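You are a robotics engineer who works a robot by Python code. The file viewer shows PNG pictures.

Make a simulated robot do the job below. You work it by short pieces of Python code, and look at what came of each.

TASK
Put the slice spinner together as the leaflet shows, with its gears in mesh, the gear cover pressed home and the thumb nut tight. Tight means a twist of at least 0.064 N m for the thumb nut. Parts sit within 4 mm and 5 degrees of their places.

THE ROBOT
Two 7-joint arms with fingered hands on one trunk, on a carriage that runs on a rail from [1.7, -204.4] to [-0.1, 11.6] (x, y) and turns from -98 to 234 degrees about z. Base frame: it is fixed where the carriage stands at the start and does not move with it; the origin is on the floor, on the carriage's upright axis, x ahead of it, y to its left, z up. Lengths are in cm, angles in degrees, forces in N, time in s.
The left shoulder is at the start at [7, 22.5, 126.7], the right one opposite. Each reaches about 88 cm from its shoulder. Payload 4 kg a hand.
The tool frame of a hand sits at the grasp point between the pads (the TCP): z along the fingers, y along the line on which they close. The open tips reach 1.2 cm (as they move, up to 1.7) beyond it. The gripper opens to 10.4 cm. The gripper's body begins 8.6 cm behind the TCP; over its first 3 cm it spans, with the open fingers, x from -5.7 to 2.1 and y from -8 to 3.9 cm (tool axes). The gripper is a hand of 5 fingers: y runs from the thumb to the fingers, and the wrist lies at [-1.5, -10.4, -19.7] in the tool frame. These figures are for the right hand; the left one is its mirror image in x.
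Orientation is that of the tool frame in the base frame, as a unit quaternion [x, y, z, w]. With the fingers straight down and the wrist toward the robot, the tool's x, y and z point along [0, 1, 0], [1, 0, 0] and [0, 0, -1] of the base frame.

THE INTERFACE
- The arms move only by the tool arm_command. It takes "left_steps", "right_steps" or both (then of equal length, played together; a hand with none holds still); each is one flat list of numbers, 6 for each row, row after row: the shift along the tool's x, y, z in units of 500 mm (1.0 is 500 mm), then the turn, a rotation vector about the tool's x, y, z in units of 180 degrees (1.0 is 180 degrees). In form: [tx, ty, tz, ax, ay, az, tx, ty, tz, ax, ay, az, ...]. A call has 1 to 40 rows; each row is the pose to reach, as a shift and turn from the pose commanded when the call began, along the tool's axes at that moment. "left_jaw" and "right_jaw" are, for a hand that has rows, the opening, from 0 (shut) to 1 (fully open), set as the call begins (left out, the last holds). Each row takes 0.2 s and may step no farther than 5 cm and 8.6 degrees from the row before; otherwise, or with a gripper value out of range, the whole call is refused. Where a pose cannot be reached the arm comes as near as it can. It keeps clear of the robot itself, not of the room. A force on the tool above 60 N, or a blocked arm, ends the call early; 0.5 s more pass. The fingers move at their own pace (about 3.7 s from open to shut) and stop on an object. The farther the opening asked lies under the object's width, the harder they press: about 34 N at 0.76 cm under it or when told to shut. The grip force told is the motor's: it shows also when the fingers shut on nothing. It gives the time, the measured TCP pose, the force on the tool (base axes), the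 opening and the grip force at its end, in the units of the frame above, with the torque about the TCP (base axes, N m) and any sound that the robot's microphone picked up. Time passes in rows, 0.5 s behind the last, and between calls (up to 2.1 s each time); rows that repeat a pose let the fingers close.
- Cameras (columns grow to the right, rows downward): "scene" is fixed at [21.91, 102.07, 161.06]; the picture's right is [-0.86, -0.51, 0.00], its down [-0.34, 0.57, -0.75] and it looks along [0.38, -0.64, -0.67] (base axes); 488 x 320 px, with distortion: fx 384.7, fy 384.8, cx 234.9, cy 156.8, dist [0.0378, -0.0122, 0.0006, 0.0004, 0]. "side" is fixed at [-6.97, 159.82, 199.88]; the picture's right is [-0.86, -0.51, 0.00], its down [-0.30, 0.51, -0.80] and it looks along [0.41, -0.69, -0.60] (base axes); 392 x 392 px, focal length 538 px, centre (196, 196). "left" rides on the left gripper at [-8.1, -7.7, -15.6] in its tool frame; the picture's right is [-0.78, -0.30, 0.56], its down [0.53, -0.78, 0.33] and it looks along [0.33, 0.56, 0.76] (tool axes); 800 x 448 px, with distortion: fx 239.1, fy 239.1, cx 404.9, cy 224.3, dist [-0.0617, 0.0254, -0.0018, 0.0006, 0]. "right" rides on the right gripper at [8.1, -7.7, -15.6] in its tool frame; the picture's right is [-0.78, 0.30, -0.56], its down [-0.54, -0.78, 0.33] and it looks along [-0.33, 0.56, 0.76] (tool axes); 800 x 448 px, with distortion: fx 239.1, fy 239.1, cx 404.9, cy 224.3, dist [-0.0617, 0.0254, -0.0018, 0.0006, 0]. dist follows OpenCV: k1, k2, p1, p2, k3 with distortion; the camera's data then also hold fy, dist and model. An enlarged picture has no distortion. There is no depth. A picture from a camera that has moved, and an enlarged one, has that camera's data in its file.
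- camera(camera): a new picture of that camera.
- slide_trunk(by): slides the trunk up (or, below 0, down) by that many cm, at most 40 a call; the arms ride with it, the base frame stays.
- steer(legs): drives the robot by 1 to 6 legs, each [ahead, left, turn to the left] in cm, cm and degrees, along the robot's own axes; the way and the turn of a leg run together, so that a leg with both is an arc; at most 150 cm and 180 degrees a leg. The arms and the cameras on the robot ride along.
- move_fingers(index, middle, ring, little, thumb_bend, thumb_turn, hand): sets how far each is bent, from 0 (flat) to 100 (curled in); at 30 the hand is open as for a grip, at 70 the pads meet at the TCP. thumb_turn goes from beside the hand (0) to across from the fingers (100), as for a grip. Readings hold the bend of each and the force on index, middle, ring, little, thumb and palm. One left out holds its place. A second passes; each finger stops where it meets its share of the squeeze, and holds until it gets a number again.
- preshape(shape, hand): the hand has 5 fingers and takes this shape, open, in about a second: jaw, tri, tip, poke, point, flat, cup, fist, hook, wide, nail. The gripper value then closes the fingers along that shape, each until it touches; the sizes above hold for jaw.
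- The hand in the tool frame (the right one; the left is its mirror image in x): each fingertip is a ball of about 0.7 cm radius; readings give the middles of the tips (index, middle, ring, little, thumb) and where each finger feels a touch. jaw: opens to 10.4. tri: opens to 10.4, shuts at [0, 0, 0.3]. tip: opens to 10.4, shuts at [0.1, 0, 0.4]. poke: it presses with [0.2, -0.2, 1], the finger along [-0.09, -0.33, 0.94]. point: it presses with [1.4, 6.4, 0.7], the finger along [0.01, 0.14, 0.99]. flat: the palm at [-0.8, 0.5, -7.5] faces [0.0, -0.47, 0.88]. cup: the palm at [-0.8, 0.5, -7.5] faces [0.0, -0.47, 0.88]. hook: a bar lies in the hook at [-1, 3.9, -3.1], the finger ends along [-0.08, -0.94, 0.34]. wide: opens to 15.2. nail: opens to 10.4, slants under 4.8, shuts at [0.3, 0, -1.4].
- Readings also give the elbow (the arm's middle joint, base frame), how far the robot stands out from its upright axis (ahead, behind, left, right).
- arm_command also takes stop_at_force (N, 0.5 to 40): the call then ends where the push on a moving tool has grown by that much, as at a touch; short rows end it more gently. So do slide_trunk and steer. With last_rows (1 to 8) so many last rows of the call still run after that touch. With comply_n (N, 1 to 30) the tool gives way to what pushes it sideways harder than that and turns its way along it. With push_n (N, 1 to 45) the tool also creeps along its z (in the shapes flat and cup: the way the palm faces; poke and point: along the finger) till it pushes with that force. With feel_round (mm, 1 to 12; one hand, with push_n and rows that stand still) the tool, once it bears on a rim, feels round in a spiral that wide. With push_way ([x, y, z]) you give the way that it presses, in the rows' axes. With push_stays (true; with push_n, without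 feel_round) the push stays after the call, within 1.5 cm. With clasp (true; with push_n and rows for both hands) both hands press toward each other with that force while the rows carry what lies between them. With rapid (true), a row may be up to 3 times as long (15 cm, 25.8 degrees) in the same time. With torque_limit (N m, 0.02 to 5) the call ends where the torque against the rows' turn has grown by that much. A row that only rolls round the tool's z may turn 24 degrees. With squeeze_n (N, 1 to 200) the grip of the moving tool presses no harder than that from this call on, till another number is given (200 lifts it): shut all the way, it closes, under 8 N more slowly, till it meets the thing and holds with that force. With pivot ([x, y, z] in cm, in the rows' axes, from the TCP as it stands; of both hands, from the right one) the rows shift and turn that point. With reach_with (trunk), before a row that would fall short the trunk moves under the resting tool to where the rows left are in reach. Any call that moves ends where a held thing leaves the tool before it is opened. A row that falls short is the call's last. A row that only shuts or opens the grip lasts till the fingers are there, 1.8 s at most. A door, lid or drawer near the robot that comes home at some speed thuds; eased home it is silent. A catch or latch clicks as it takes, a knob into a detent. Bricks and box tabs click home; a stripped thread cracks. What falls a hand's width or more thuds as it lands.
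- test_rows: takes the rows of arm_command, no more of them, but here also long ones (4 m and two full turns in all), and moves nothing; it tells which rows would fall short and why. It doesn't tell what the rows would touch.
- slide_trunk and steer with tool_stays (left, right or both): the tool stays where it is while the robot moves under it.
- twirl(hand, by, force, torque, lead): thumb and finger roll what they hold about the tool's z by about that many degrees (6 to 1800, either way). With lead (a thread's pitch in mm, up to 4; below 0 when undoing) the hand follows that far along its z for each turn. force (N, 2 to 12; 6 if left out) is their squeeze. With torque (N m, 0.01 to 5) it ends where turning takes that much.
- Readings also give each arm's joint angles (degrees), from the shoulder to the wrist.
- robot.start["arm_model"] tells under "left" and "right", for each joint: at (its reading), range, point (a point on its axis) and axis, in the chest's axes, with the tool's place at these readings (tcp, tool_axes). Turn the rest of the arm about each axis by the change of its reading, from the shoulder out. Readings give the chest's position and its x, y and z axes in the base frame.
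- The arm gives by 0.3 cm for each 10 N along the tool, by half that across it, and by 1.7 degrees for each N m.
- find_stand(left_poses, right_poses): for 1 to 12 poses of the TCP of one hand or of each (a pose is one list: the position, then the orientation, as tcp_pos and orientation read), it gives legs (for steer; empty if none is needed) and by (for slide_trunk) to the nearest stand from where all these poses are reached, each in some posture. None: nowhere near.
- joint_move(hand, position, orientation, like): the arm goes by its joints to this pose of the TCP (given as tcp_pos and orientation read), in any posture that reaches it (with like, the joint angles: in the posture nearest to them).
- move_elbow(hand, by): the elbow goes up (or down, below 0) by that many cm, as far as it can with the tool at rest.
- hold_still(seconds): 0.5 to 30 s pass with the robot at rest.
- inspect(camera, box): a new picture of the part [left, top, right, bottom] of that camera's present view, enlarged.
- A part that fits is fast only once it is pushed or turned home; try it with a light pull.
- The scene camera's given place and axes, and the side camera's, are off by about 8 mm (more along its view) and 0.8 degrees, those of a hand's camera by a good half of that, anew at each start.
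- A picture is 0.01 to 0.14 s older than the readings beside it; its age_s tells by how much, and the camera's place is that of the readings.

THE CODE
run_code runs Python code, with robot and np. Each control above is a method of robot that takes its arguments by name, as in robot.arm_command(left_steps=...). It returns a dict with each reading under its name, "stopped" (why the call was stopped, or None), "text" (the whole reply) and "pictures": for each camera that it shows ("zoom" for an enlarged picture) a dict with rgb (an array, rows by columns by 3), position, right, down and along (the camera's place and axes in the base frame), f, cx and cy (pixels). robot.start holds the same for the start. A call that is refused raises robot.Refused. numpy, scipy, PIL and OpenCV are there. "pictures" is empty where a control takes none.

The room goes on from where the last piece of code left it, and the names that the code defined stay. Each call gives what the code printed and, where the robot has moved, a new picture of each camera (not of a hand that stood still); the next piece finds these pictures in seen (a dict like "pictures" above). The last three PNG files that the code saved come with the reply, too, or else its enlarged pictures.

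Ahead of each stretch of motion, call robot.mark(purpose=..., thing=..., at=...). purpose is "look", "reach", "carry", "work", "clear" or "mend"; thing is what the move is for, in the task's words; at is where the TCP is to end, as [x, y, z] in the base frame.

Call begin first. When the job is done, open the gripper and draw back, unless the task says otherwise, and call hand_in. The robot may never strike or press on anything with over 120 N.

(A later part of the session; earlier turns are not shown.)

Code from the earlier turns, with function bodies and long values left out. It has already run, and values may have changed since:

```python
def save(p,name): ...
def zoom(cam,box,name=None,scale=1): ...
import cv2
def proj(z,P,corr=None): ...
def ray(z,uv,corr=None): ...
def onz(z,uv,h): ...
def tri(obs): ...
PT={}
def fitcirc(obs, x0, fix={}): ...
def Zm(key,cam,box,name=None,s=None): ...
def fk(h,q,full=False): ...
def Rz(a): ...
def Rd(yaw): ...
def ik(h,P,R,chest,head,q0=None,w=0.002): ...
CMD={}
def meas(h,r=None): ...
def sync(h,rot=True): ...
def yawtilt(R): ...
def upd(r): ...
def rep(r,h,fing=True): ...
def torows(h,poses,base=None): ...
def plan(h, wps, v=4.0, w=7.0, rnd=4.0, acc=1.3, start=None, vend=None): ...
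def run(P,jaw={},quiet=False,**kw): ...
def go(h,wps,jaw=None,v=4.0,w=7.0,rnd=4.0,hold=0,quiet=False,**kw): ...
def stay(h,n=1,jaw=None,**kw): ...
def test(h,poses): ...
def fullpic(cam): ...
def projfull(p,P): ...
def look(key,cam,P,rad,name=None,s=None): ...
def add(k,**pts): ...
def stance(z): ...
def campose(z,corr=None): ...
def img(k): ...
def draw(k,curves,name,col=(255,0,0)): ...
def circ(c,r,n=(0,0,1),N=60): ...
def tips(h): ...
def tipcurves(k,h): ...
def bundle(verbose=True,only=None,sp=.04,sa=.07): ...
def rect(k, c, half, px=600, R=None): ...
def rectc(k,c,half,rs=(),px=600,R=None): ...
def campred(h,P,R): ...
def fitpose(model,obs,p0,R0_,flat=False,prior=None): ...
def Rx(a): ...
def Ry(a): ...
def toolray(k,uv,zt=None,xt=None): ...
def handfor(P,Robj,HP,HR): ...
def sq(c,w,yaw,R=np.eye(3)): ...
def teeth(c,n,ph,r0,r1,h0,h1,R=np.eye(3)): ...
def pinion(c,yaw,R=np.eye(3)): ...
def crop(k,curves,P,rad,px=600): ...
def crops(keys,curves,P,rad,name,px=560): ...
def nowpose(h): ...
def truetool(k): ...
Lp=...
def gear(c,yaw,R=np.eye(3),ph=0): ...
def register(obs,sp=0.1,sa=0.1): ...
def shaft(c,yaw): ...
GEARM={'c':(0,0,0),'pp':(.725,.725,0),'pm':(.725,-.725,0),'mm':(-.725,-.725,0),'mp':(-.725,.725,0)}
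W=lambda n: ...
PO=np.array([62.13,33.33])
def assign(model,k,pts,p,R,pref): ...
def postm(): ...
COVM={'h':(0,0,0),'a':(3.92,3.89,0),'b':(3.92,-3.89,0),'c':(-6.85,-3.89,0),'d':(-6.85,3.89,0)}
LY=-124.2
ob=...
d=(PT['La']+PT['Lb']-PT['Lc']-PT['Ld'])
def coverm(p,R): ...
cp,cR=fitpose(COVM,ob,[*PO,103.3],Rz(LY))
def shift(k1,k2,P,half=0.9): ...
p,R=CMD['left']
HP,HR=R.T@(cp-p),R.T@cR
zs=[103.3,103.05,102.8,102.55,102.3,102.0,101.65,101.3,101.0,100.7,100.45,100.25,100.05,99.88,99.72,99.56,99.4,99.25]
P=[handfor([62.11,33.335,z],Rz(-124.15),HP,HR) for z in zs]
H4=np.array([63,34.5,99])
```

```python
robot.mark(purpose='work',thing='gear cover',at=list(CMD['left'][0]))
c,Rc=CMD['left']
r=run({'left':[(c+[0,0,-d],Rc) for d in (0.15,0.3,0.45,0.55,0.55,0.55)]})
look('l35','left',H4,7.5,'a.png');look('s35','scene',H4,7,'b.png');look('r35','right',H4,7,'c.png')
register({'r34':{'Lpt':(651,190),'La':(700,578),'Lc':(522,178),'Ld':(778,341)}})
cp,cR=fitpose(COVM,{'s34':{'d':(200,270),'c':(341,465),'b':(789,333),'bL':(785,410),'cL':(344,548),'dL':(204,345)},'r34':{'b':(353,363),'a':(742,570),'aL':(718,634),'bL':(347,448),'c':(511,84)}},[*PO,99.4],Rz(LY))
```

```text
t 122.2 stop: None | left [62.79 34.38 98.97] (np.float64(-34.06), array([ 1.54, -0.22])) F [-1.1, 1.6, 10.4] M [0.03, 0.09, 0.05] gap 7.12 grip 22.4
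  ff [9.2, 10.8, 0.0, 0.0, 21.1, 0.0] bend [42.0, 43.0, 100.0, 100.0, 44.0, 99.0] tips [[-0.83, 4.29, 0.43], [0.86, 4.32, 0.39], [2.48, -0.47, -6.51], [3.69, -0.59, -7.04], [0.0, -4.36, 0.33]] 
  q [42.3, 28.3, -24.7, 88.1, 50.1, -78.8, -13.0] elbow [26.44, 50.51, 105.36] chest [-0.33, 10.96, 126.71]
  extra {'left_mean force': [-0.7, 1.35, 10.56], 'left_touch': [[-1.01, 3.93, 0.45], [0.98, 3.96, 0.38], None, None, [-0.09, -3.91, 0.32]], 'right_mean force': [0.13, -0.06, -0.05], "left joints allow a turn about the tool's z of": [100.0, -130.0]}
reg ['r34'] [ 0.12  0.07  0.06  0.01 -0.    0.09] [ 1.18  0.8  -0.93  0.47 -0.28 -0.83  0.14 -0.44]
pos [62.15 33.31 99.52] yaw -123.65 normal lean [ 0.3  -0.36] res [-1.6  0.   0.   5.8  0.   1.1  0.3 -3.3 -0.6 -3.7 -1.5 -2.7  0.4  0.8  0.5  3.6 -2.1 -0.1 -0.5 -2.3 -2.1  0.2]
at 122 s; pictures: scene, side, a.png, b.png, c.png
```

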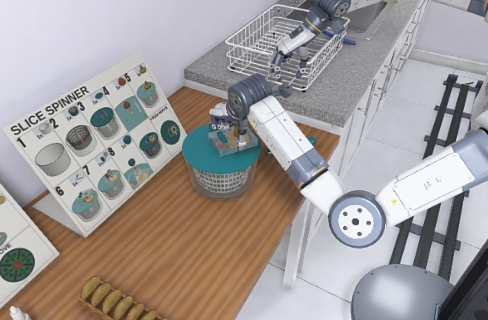

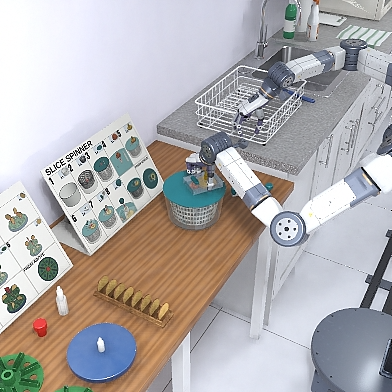

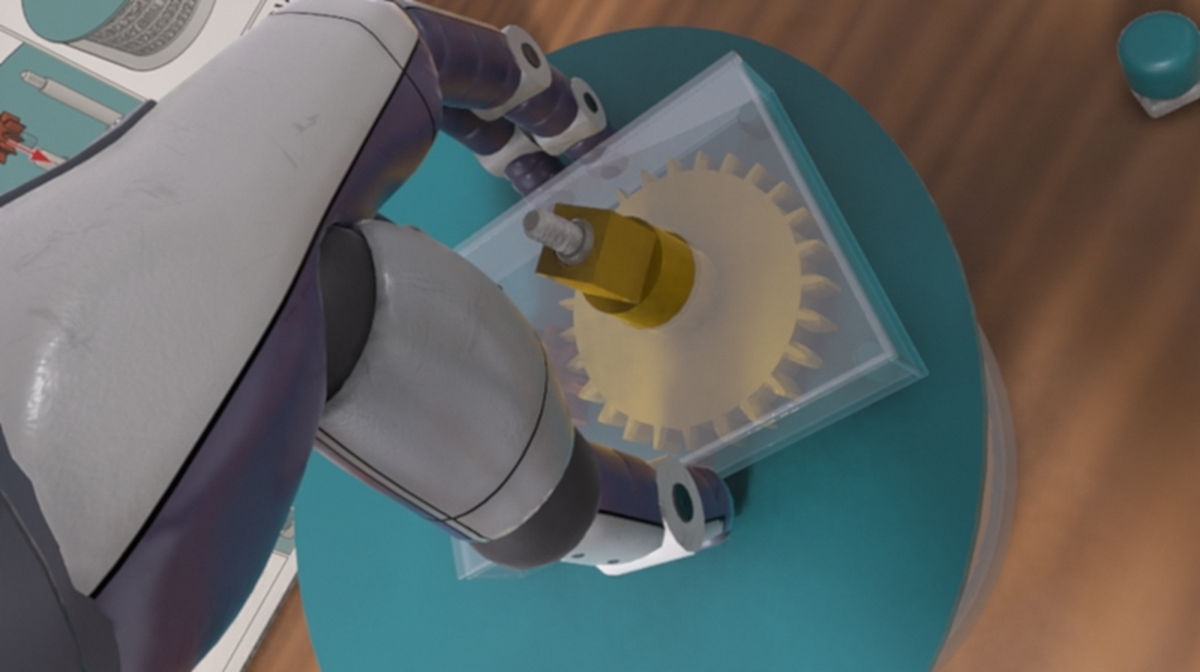

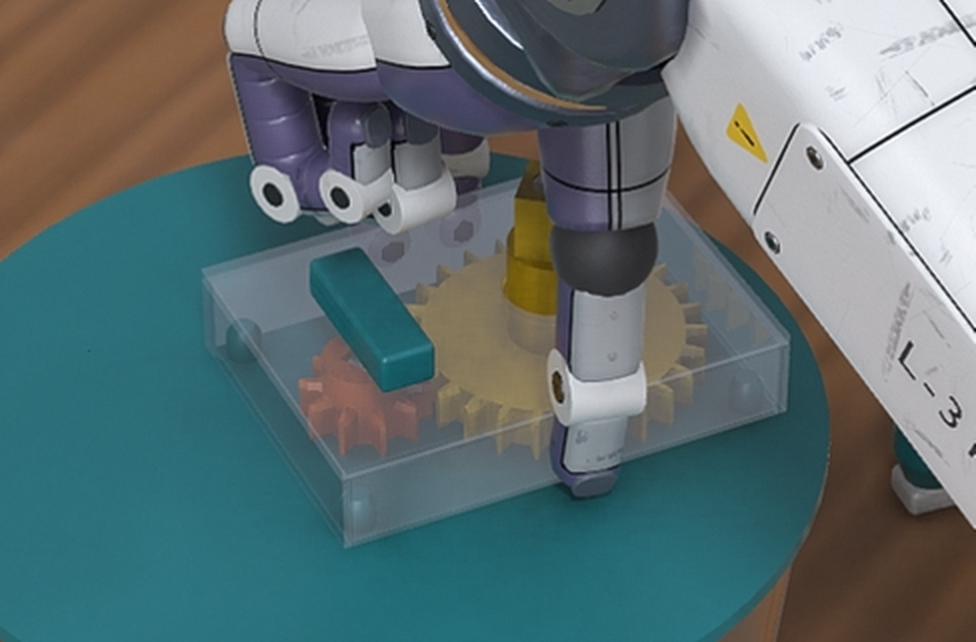

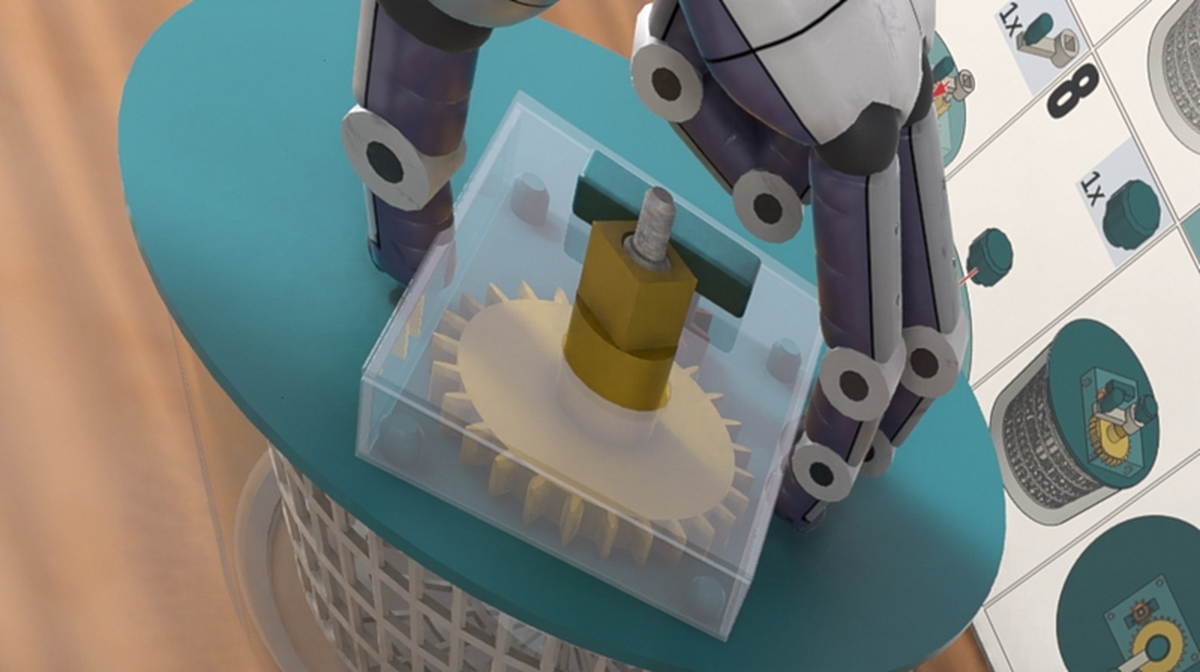

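```python
r=run({'left':[(c+[0,0,-d],Rc) for d in (0.75,1.0,1.25,1.25)]})
look('s36','scene',H4,7)
r=run({'left':[(c+[0,0,d],Rc) for d in (-0.8,-0.3,0.1,0.35,0.55,0.7,0.7,0.7)]})
look('l37','left',H4,7.5,'a.png');look('s37','scene',H4,7,'b.png');look('r37','right',H4,7,'c.png')
tab=cp+cR@[-4.5,-1.9,1.0]
for k in ('s35','s36','s37'):
    print(k,'tab',shift('s34',k,tab,1.5),'pinion',shift('s34',k,[64.3,38,97.8],1.2),'lid edge',shift('s34',k,Lp+Rz(-10)@[10.2,0,0],1.2))
```

```text
t 123.1 stop: None | left [62.98 34.25 98.92] (np.float64(-34.06), array([ 1.9 , -0.16])) F [0.2, 2.2, 20.0] M [0.08, 0.14, 0.06] gap 7.02 grip 22.0
  ff [9.0, 10.7, 0.0, 0.0, 21.1, 0.0] bend [42.0, 43.0, 100.0, 100.0, 44.0, 99.0] tips [[-0.83, 4.29, 0.43], [0.86, 4.32, 0.39], [2.48, -0.47, -6.51], [3.69, -0.59, -7.04], [0.0, -4.36, 0.33]] 
  q [42.1, 28.3, -24.7, 88.0, 50.0, -78.3, -13.2] elbow [26.66, 50.1, 105.49] chest [-0.38, 10.99, 126.79]
  extra {'left_touch': [[-0.86, 3.75, 0.4], [0.91, 3.84, 0.35], None, None, [0.0, -3.98, 0.4]], "left joints allow a turn about the tool's z of": [100.0, -140.0]}
t 124.9 stop: None | left [62.82 34.29 99.4 ] (np.float64(-34.21), array([ 1.18, -0.02])) F [0.0, 0.3, -1.6] M [-0.05, 0.02, -0.01] gap 7.09 grip 22.4
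  ff [9.6, 10.6, 0.1, 0.0, 20.2, 0.0] bend [42.0, 43.0, 100.0, 100.0, 44.0, 99.0] tips [[-0.83, 4.29, 0.43], [0.86, 4.32, 0.39], [2.48, -0.47, -6.51], [3.69, -0.59, -7.04], [0.0, -4.36, 0.33]] 
  q [42.9, 28.4, -24.7, 88.3, 50.5, -79.8, -12.7] elbow [26.99, 50.49, 105.51] chest [-0.04, 11.03, 126.72]
  extra {'left_mean force': [0.31, 0.3, -1.94], 'left_touch': [[-0.92, 3.77, 0.37], [0.95, 3.74, 0.3], None, None, [-0.02, -4.02, 0.33]], 'right_mean force': [-0.3, 0.26, 0.18], "left joints allow a turn about the tool's z of": [100.0, -100.0]}
s35 tab (array([-0.03,  0.03]), 0.99) pinion (array([-0.02,  0.02]), 0.99) lid edge (array([0., 0.]), 1.0)
s36 tab (array([-0.03,  0.03]), 0.99) pinion (array([-0.02,  0.02]), 0.98) lid edge (array([0., 0.]), 1.0)
s37 tab (array([ 0.17, -0.2 ]), 0.97) pinion (array([ 0.18, -0.18]), 0.93) lid edge (array([ 0.04, -0.06]), 1.0)
at 125 s; pictures: scene, left, side, a.png, b.png, c.png
```

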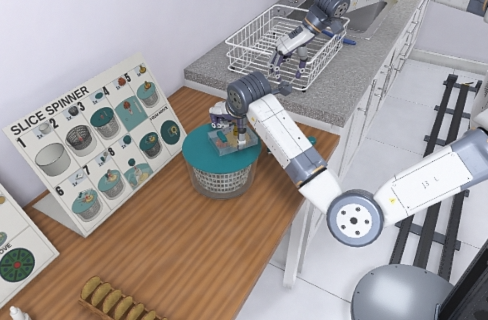

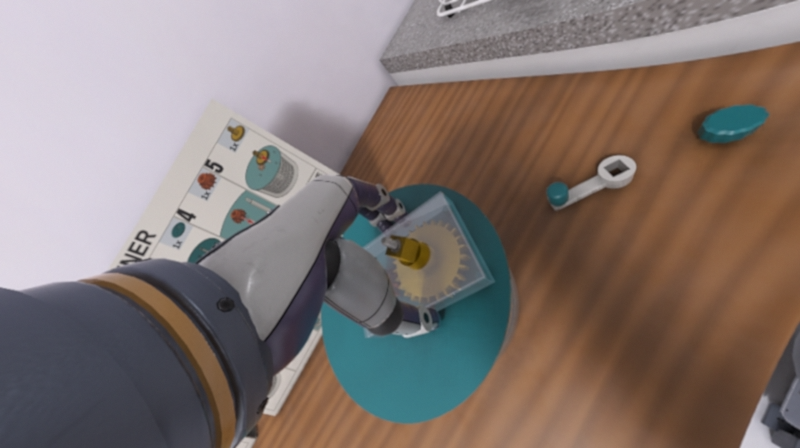

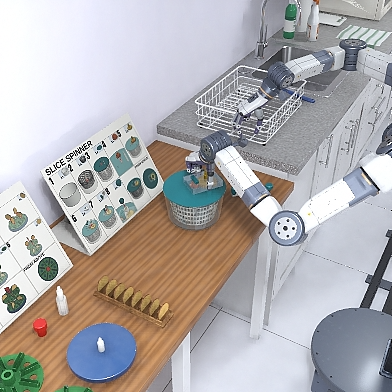

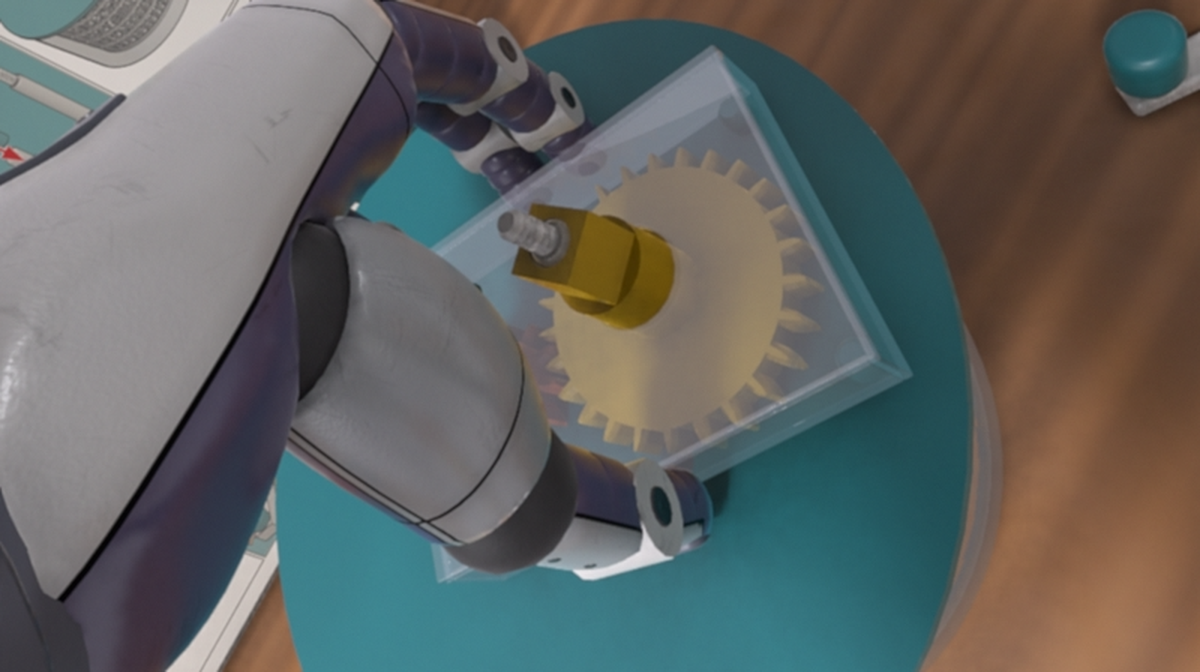

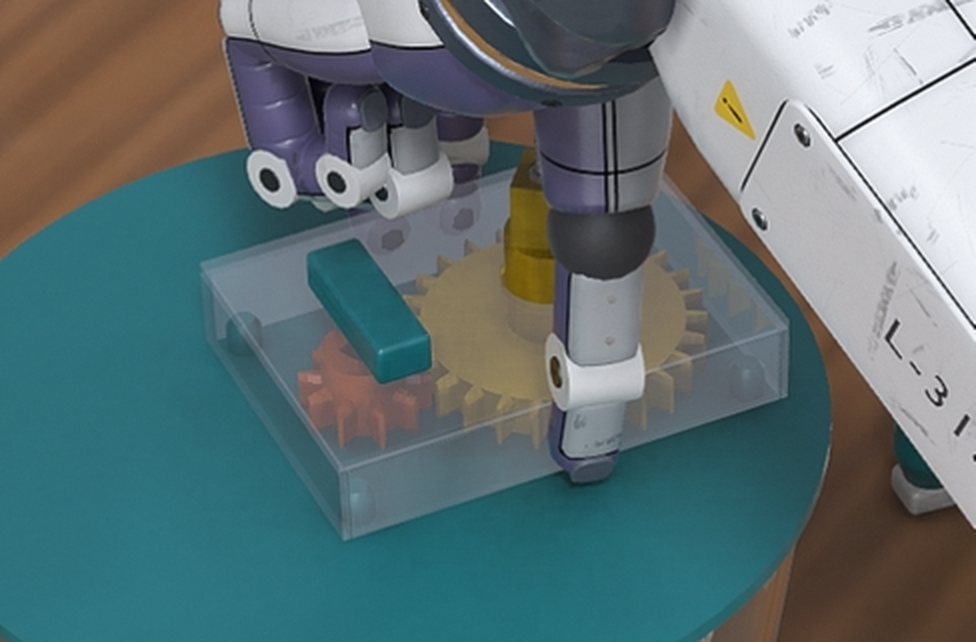

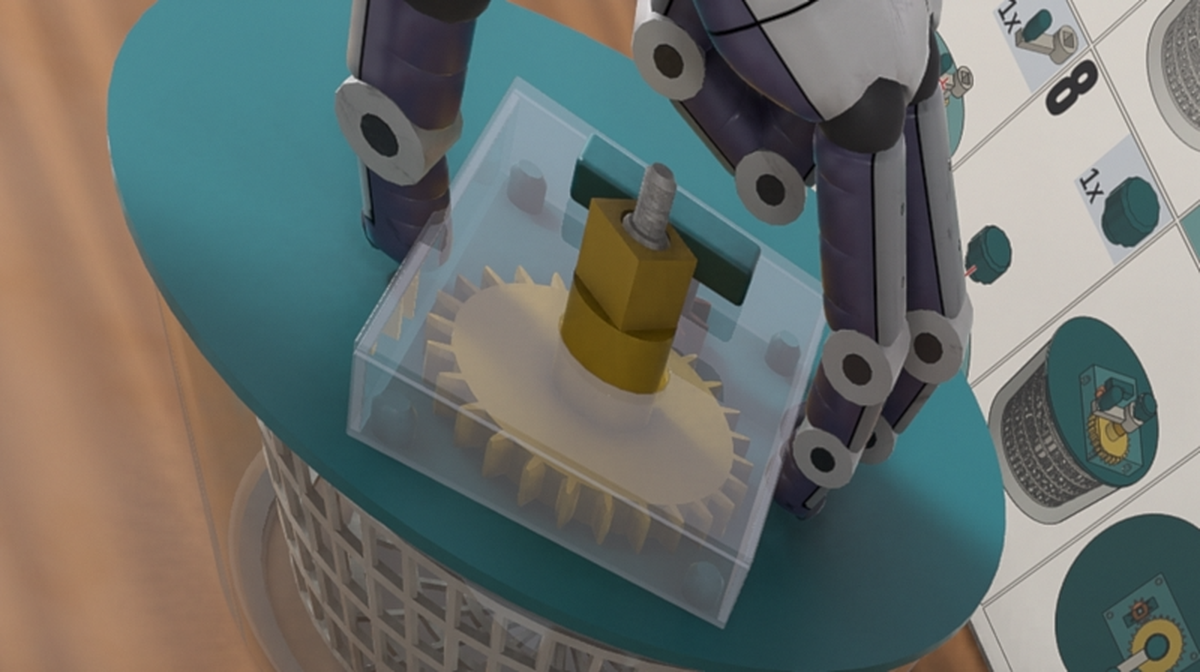

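```python
r=run({'left':[(c+[0,0,d],Rc) for d in (0.45,0.2,0.1)]})
robot.mark(purpose='clear',thing='gear cover',at=[61,60,99])
c2=CMD['left'][0]
P=[CMD['left']]*3+plan('left',[(c2+[0,0.2,7],Rc),([61,60,99],Rd(-25))],v=3.5,rnd=3)
r=run({'left':P},{'left':0.9})
look('s38','scene',H4,7,'a.png');look('r38','right',H4,7,'b.png');look('r38c','right',[56,18,87],5,'c.png')
```

```text
t 125.8 stop: None | left [62.82 34.35 98.98] (np.float64(-34.21), array([ 1.29, -0.23])) F [-0.9, 1.1, 1.9] M [-0.05, -0.05, 0.05] gap 7.09 grip 22.4
  ff [9.3, 10.3, 0.1, 0.0, 20.6, 0.1] bend [42.0, 43.0, 100.0, 100.0, 44.0, 99.0] tips [[-0.83, 4.29, 0.43], [0.86, 4.32, 0.39], [2.48, -0.47, -6.51], [3.69, -0.59, -7.04], [0.0, -4.36, 0.33]] 
  q [42.5, 28.3, -24.7, 88.1, 50.4, -79.1, -13.0] elbow [26.7, 50.5, 105.42] chest [-0.07, 10.92, 126.67]
  extra {'left_touch': [[-0.9, 3.76, 0.41], [0.89, 3.78, 0.34], None, None, [0.02, -4.02, 0.33]], "left joints allow a turn about the tool's z of": [100.0, -130.0]}
t 130.3 stop: None | left [61.11 59.85 99.  ] (np.float64(-25.07), array([0., 0.])) F [0.0, 1.0, -0.2] M [-0.03, -0.01, 0.04] gap 9.34 grip 0.0
  ff [0.0, 0.0, 0.0, 0.1, 0.0, 0.0] bend [34.0, 34.0, 95.0, 96.0, 35.0, 98.0] tips [[-0.92, 5.36, 0.39], [0.87, 5.42, 0.34], [2.52, -0.71, -5.62], [3.66, -0.85, -6.23], [0.01, -5.55, 0.33]] 
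  q [42.1, 44.8, -11.2, 68.1, 64.1, -78.2, -34.8] elbow [22.34, 58.57, 109.74] chest [-0.04, 10.91, 126.67]
  extra {"left joints allow a turn about the tool's z of": [50.0, -160.0]}
at 130 s; pictures: scene, left, side, a.png, b.png, c.png
```

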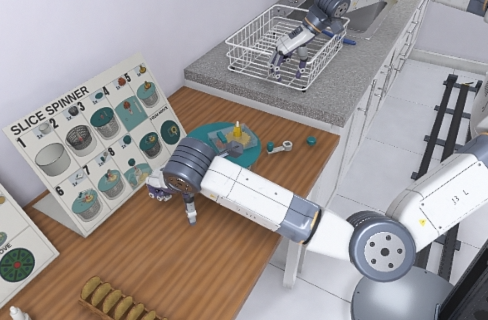

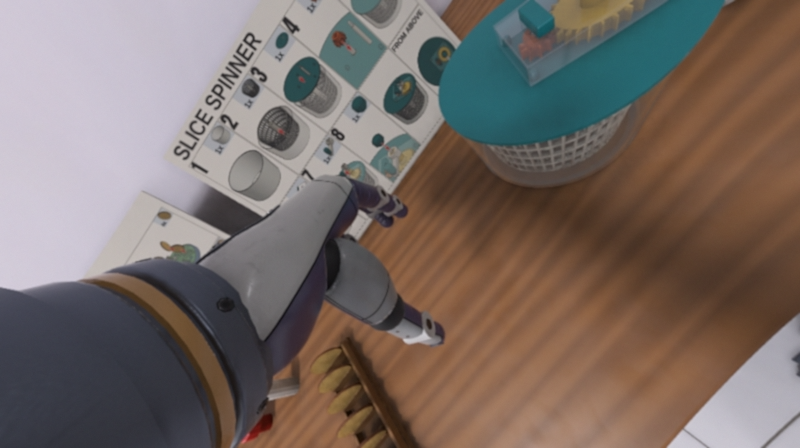

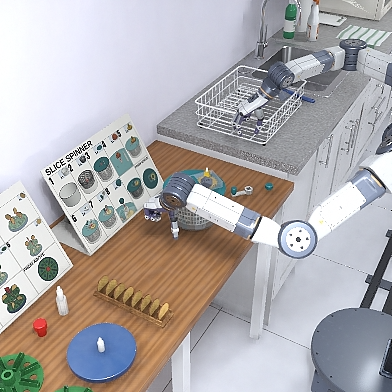

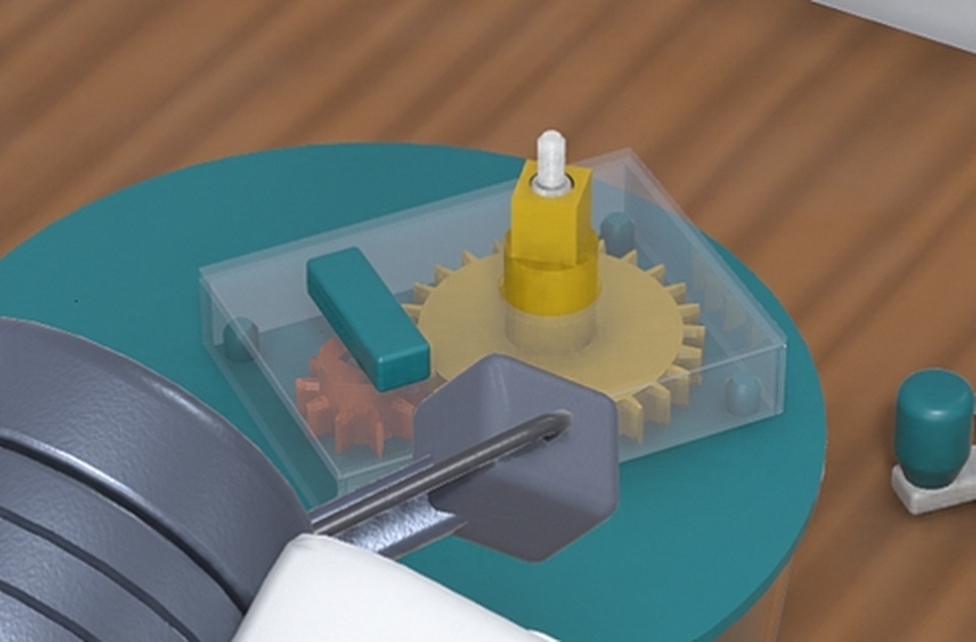

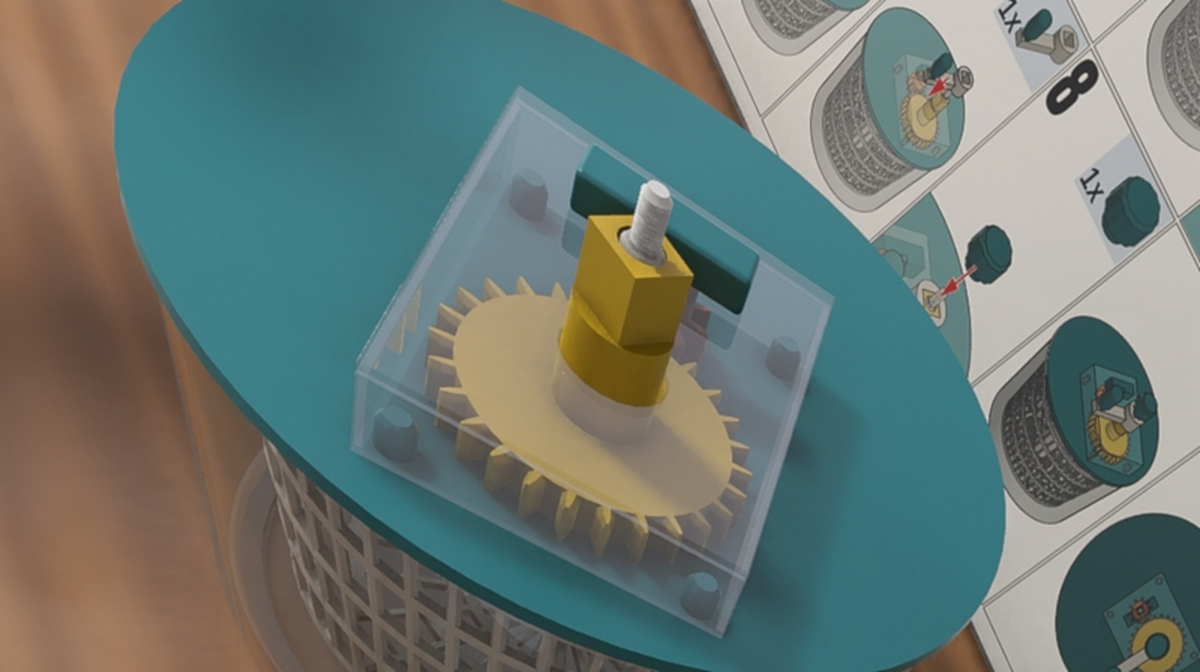

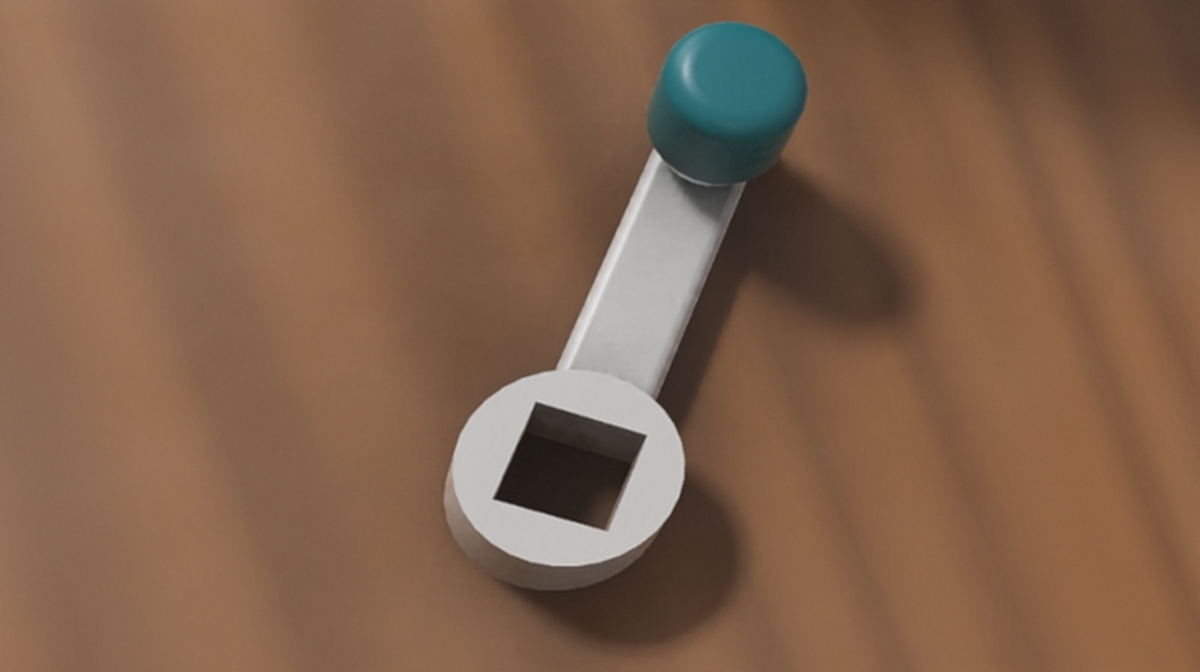

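```python
add('r38',Mpt=(657,187),Ma=(702,581),Mb=(395,415),g_mm=(635,277),g_pm=(693,275),g_mp=(588,215),Mca=(747,574),Mcb=(355,364),Mcd=(835,297))
add('s38',Mpt=(551,135),Ma=(618,219),Mb=(743,381),g_mm=(591,168),g_pm=(526,161),g_mp=(577,206),Mca=(630,148),Mcb=(785,336),Mcd=(198,269))
add('r38c',crank_hole=(571,465))
bundle(only=['Mpt','Ma','Mb','g_mm','g_pm','g_mp','crank_hole','nut_top','Mca','Mcb','Mcd','Lpt'],sp=0.08,sa=0.1)
gp,gR=fitpose(GEARM,{'r38':{'mm':(635,277),'pm':(693,275),'mp':(588,215),'mmL':(619,346),'pmL':(675,342)},'s38':{'mm':(591,168),'pm':(526,161),'mp':(577,206),'pp':(511,199),'mpL':(577,266)}},[*PO,102.4],Rz(17.7))
CRM={'c':(0,0,0),'pp':(.755,.755,0),'pm':(.755,-.755,0),'mm':(-.755,-.755,0),'mp':(-.755,.755,0)}
kp,kR=fitpose(CRM,{'r38c':{'pp':(536,402),'pm':(647,436),'mm':(608,531),'mp':(492,499)},'s2_crank':{'pp':(392,352),'pm':(356,304),'mm':(428,286),'mp':(464,333)}},PT['crank_hole'],Rz(52),flat=True)
def crank(p,R):
    e=R[:,2];f=lambda *a:p+R@np.array(a)
    return [circ(p,1.46,e),circ(p-1.58*e,1.46,e),sq(p,1.51,0,R),[f(1.3,.6,-1),f(6.5,.6,-1),f(6.5,-.6,-1),f(1.3,-.6,-1)],[f(1.3,.6,-1.58),f(6.5,.6,-1.58),f(6.5,-.6,-1.58)],circ(f(5.8,0,1.45),.95,e),circ(f(5.8,0,0),.95,e)]
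crops(['r38c','s2_crank','l_crank'],crank(kp,kR),kp+kR@[2.7,0,-.5],4.6,'a.png',px=640)
test('right',[([*kp[:2],92],Rd(-22)),([*kp[:2],87.2],Rd(-22)),([*kp[:2],106],Rd(-10)),([*PO,106],Rd(34)),([*PO,102],Rd(34))])
```

```text
cost 93.79686885844187 235
right [ 0.19  0.11 -0.61 -0.29  0.02  0.37] [0.07 0.08 0.08 0.1  0.09 0.08]
left [-0.14  0.19 -0.56 -0.04 -0.07 -0.47] [0.08 0.08 0.07 0.1  0.1  0.09]
scene [-0.58 -0.39  0.55  0.46  0.11 -0.04] [0.16 0.18 0.13 0.09 0.09 0.08]
side [ 0.62 -0.04 -0.26 -0.2   0.18 -0.1 ] [0.3  0.3  0.25 0.1  0.1  0.09]
left [ 24.18  56.14 129.38] [-0.01  0.04  0.05 -0.09 -0.05  0.02]
left [ 24.19  56.12 129.38] [-0.02 -0.    0.08 -0.05 -0.07  0.01]
left [ 24.25  55.99 129.22] [-0.05 -0.04 -0.03  0.01  0.   -0.03]
left [ 31.84  40.33 129.22] [ 0.01 -0.02 -0.03  0.11  0.06 -0.02]
left [ 53.    58.02 105.93] [ 0.06 -0.07 -0.04  0.04  0.02 -0.02]
left [ 73.91  51.44 111.25] [ 0.    0.11 -0.04 -0.02  0.03 -0.01]
right [ 33.86  31.26 134.37] [-0.03  0.   -0.    0.01 -0.04 -0.  ]
right [ 36.87  14.32 134.35] [ 0.04  0.01  0.08 -0.03 -0.04 -0.06]
right [ 48.62   9.19 120.51] [ 0.09 -0.06 -0.05 -0.02  0.1  -0.03]
right [ 48.72   9.13 120.53] [ 0.09  0.03  0.01 -0.09  0.02  0.05]
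right [ 48.83   9.14 120.59] [-0.03  0.02 -0.03  0.   -0.01  0.01]
right [ 54.13  40.18 115.46] [-0.02  0.08 -0.01 -0.02  0.04  0.04]
right [ 62.82  19.74 116.02] [-0.12 -0.08 -0.    0.12 -0.05  0.04]
cov_a [52.41 33.14 87.94] [0.05 0.05 0.07] [2.6 0.3 2.2 0.9 0.6 0.4 0.7 3.4] 
crank_hole [54.54 16.14 87.46] [0.06 0.06 0.07] [0.4 1.  0.7 0.7 3.1 0.3 0.4] 
nut_top [49.07 10.55 87.77] [0.06 0.08 0.09] [0.7 0.4 2.2] 
sh2 [64.59 37.16 99.02] [0.05 0.05 0.06] [1.1 3.7 0.1] 
Lpt [ 62.13  33.28 103.61] [0.06 0.09 0.08] [0.  0.1] 
Mpt [ 62.16  33.28 103.57] [0.05 0.07 0.07] [0.3 0.5] 
Ma [62.92 28.79 98.07] [0.05 0.06 0.07] [0.8 1.3] 
Mb [57.67 32.49 98.04] [0.05 0.06 0.07] [0.2 0.4] 
g_mm [ 61.68  32.38 102.31] [0.05 0.06 0.07] [0.1 0.1] 
g_pm [ 63.08  32.82 102.27] [0.05 0.06 0.07] [0.4 0.7] 
g_mp [ 61.23  33.75 102.32] [0.05 0.06 0.07] [0.1 0.3] 
Mca [63.2  27.85 99.44] [0.05 0.06 0.07] [0.3 0.5] 
Mcb [56.79 32.2  99.43] [0.05 0.06 0.07] [0.9 1.9] 
Mcd [69.27 36.75 99.45] [0.05 0.06 0.07] [0.5 0.8] 
pos [ 62.16  33.28 102.29] yaw 17.45 normal lean [0.38 1.29] res [ 0.5  0.1 -0.2 -0.3  0.5  1.5 -0.9 -0.1 -1.5 -0.8 -0.4 -0.3  0.1 -1.6 -0.7  1.5  0.2  0.  -0.2 -0.8]
pos [54.53 16.13 87.46] yaw 51.66 normal lean [0. 0.] res [-1.2 -0.7 -0.9 -0.8 -1.9  0.3 -0.8 -0.3 -0.5 -2.8 -1.  -2.4 -1.4 -2.5 -0.4 -2.2]
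every row is in reach
right fingertips at the last pose, as now bent (base frame): [[64.1, 35.7, 101.6], [65.0, 34.3, 101.6], [63.0, 30.9, 107.6], [63.5, 29.8, 108.2], [59.6, 31.7, 101.7]]
at 130 s; pictures: scene, side, a.png
```

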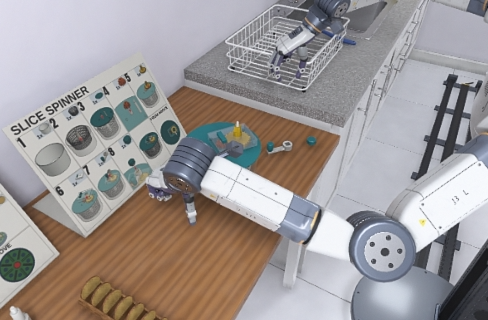

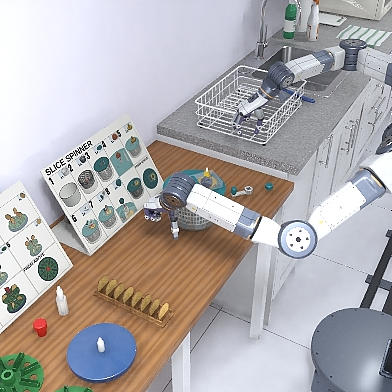

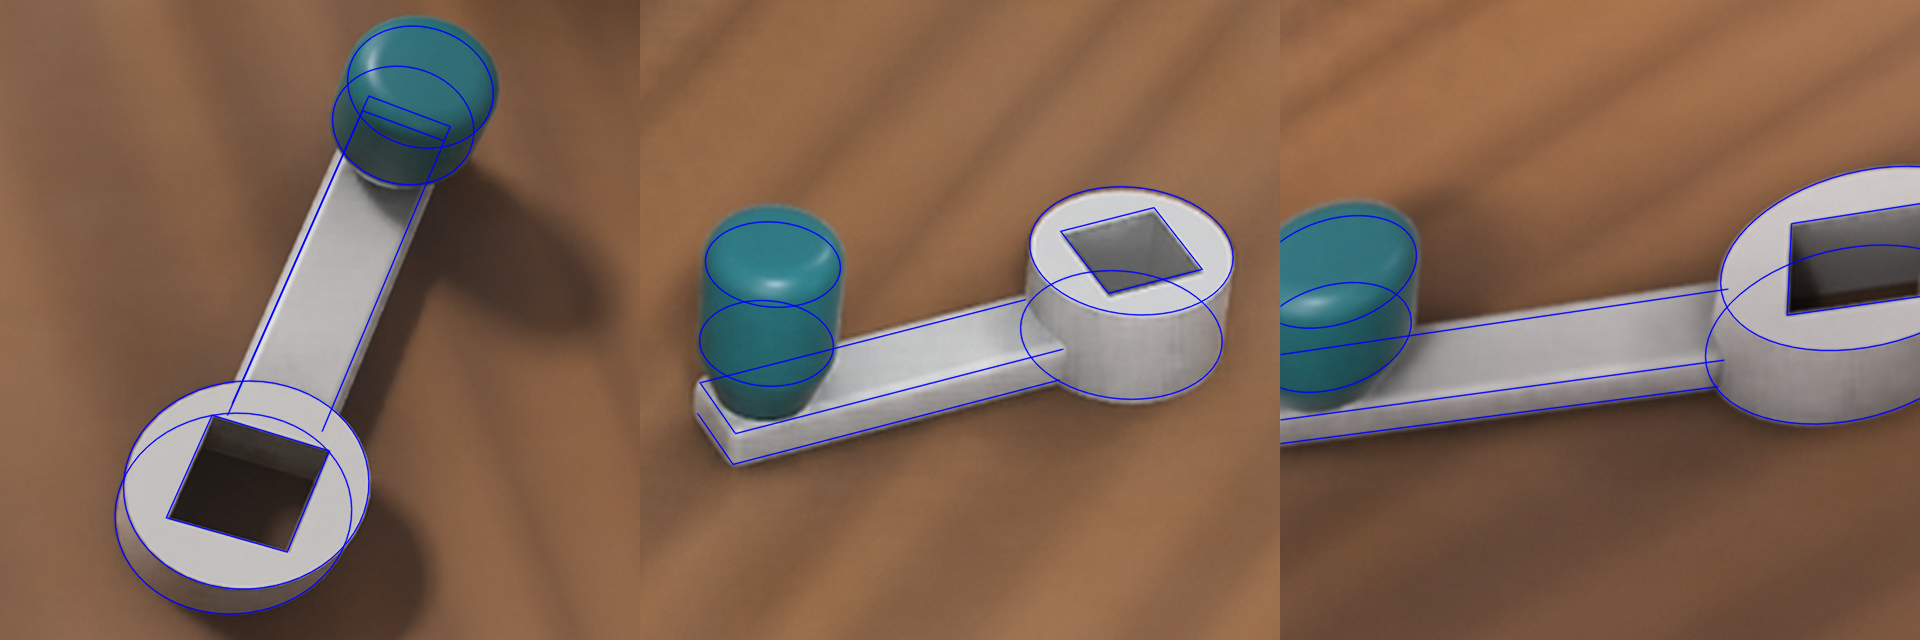

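```python
pt,Rt=truetool('r38');print(pt,yawtilt(Rt),CMD['right'][0],yawtilt(CMD['right'][1]))
CMD['right']=(pt.copy(),Rd(40))
robot.mark(purpose='reach',thing='crank',at=[*kp[:2],87.25])
r=go('right',[([*kp[:2],95],Rd(-20)),([*kp[:2],89.8],Rd(-22))],v=3.5,rnd=4)
look('r39','right',[*kp[:2],88],5,'a.png');look('s39','scene',[*kp[:2],89],5,'b.png')
```

```text
[ 59.85   7.81 104.94] (np.float64(40.03), array([-0.23, -0.02])) [ 59.88   7.92 105.13] (np.float64(39.95), array([-0.05, -0.1 ]))
t 133.2 stop: None | right [54.52 16.29 89.97] (np.float64(-22.27), array([-0.25, -0.03])) F [0.5, 0.2, 0.5] M [0.0, 0.0, -0.02] gap 4.4 grip 0.0
  ff [0.0, 0.0, 0.1, 0.0, 0.0, 0.0] bend [53.0, 53.0, 95.0, 96.0, 53.0, 100.0] tips [[0.88, 2.88, 0.38], [-0.78, 2.93, 0.44], [-2.47, -0.68, -5.6], [-3.73, -0.82, -6.2], [-0.01, -2.99, 0.26]] 
  q [72.1, 8.3, -97.7, 88.5, -142.3, 92.4, -69.3] elbow [40.22, -12.39, 115.99] chest [-0.05, 10.93, 126.67]
  extra {"right joints allow a turn about the tool's z of": [100.0, -80.0]}
at 133 s; pictures: scene, right, side, a.png, b.png
```

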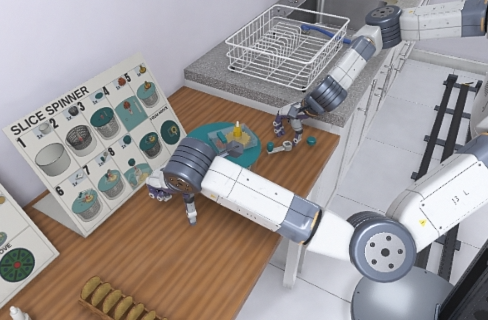

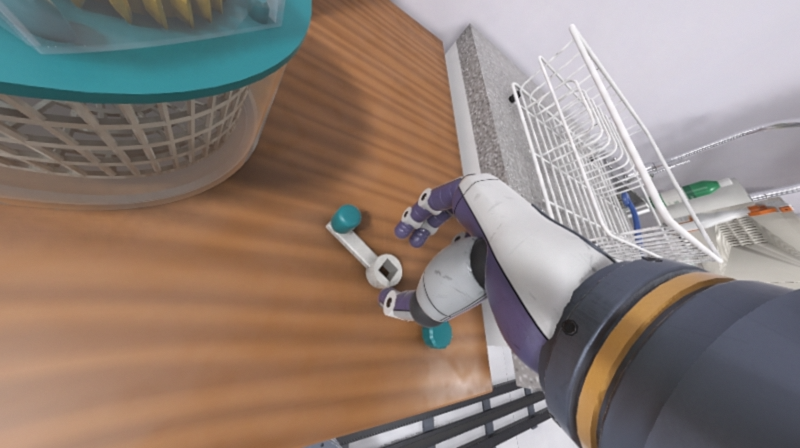

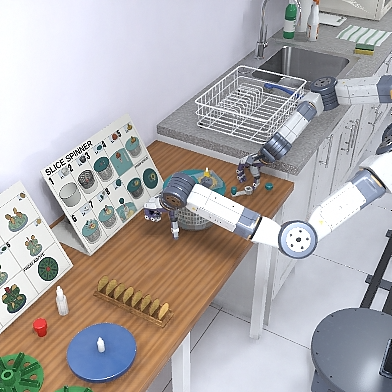

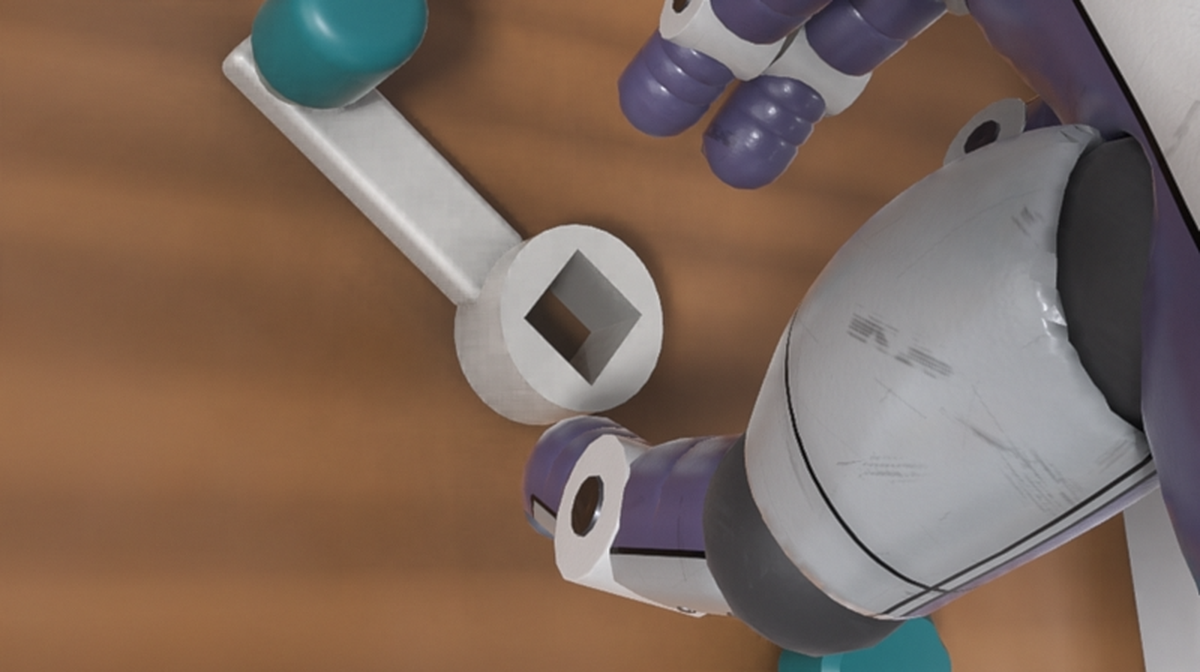

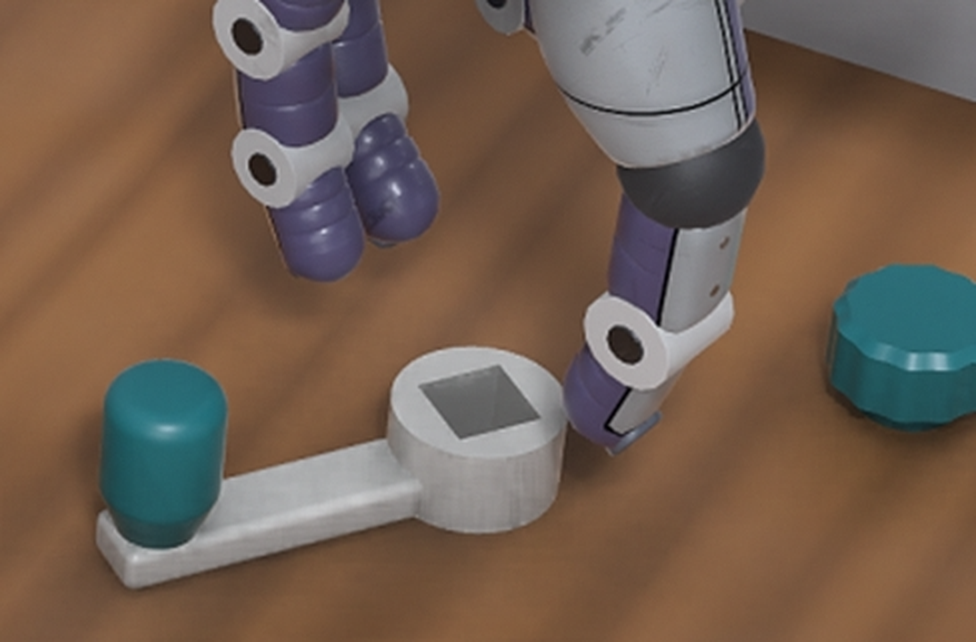

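```python
W=lambda n:tuple(kp+kR@CRM[n])
register({'r39':{W('pp'):(524,318),W('pm'):(578,249),W('mm'):(642,315),W('mp'):(591,385)}})
for d in (1.2,1.3,1.4,1.5,1.6): print(d,proj('r39',np.array(W('mm'))-[0,0,d]))
pt,Rt=truetool('r39');print(pt,CMD['right'][0])
CMD['right']=(pt.copy(),CMD['right'][1])
Gk=np.array([*kp[:2],87.28])
r=go('right',[(Gk,Rd(-22))],jaw=0.38,v=1.2)
r=stay('right',3,jaw=0.0,squeeze_n=14)
look('r40','right',Gk,5,'a.png');look('s40','scene',Gk,5,'b.png')
```

```text
reg ['r39'] [ 0.05  0.11 -0.03 -0.04  0.02 -0.01] [ 0.05 -0.06 -0.01 -0.03 -0.2  -0.25  0.25  0.55]
1.2 [603.49 327.66]
1.3 [600.44 328.7 ]
1.4 [597.41 329.73]
1.5 [594.4  330.75]
1.6 [591.41 331.76]
[54.51 16.34 89.9 ] [54.53 16.13 89.8 ]
t 134.5 stop: None | right [54.52 16.1  87.37] (np.float64(-22.27), array([-0.35, -0.1 ])) F [0.1, 1.1, -0.6] M [0.0, 0.02, 0.0] gap 3.99 grip 0.0
  ff [0.1, 0.0, 0.0, 0.1, 0.0, 0.0] bend [55.0, 55.0, 95.0, 96.0, 55.0, 100.0] tips [[0.82, 2.7, 0.36], [-0.8, 2.71, 0.36], [-2.48, -0.7, -5.47], [-3.55, -0.74, -6.2], [-0.05, -2.81, 0.29]] 
  q [70.1, 7.9, -99.6, 86.4, -144.1, 89.9, -68.4] elbow [40.28, -11.84, 114.97] chest [-0.04, 10.92, 126.67]
  extra {"right joints allow a turn about the tool's z of": [90.0, -80.0]}
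t 136.7 stop: None | right [54.52 16.07 87.37] (np.float64(-22.27), array([-0.35, -0.1 ])) F [-0.5, 0.1, 0.6] M [0.0, 0.03, 0.0] gap 2.32 grip 12.9
  ff [5.2, 5.9, 0.0, 0.1, 10.2, 0.1] bend [62.0, 63.0, 100.0, 100.0, 61.0, 100.0] tips [[0.78, 1.78, 0.33], [-0.86, 1.65, 0.42], [-2.5, -0.64, -6.37], [-3.61, -0.67, -6.89], [-0.01, -1.91, 0.27]] 
  q [70.1, 7.9, -99.6, 86.4, -144.1, 90.0, -68.4] elbow [40.28, -11.84, 114.97] chest [-0.04, 10.92, 126.67]
  extra {'left_mean force': [0.13, 0.05, 0.04], 'right_mean force': [-0.04, -0.16, 0.11], 'right_touch': [[0.7, 1.44, 0.36], [-0.59, 1.31, 0.41], None, None, [0.21, -1.45, 0.27]], "right joints allow a turn about the tool's z of": [90.0, -80.0]}
at 137 s; pictures: scene, right, side, a.png, b.png
```

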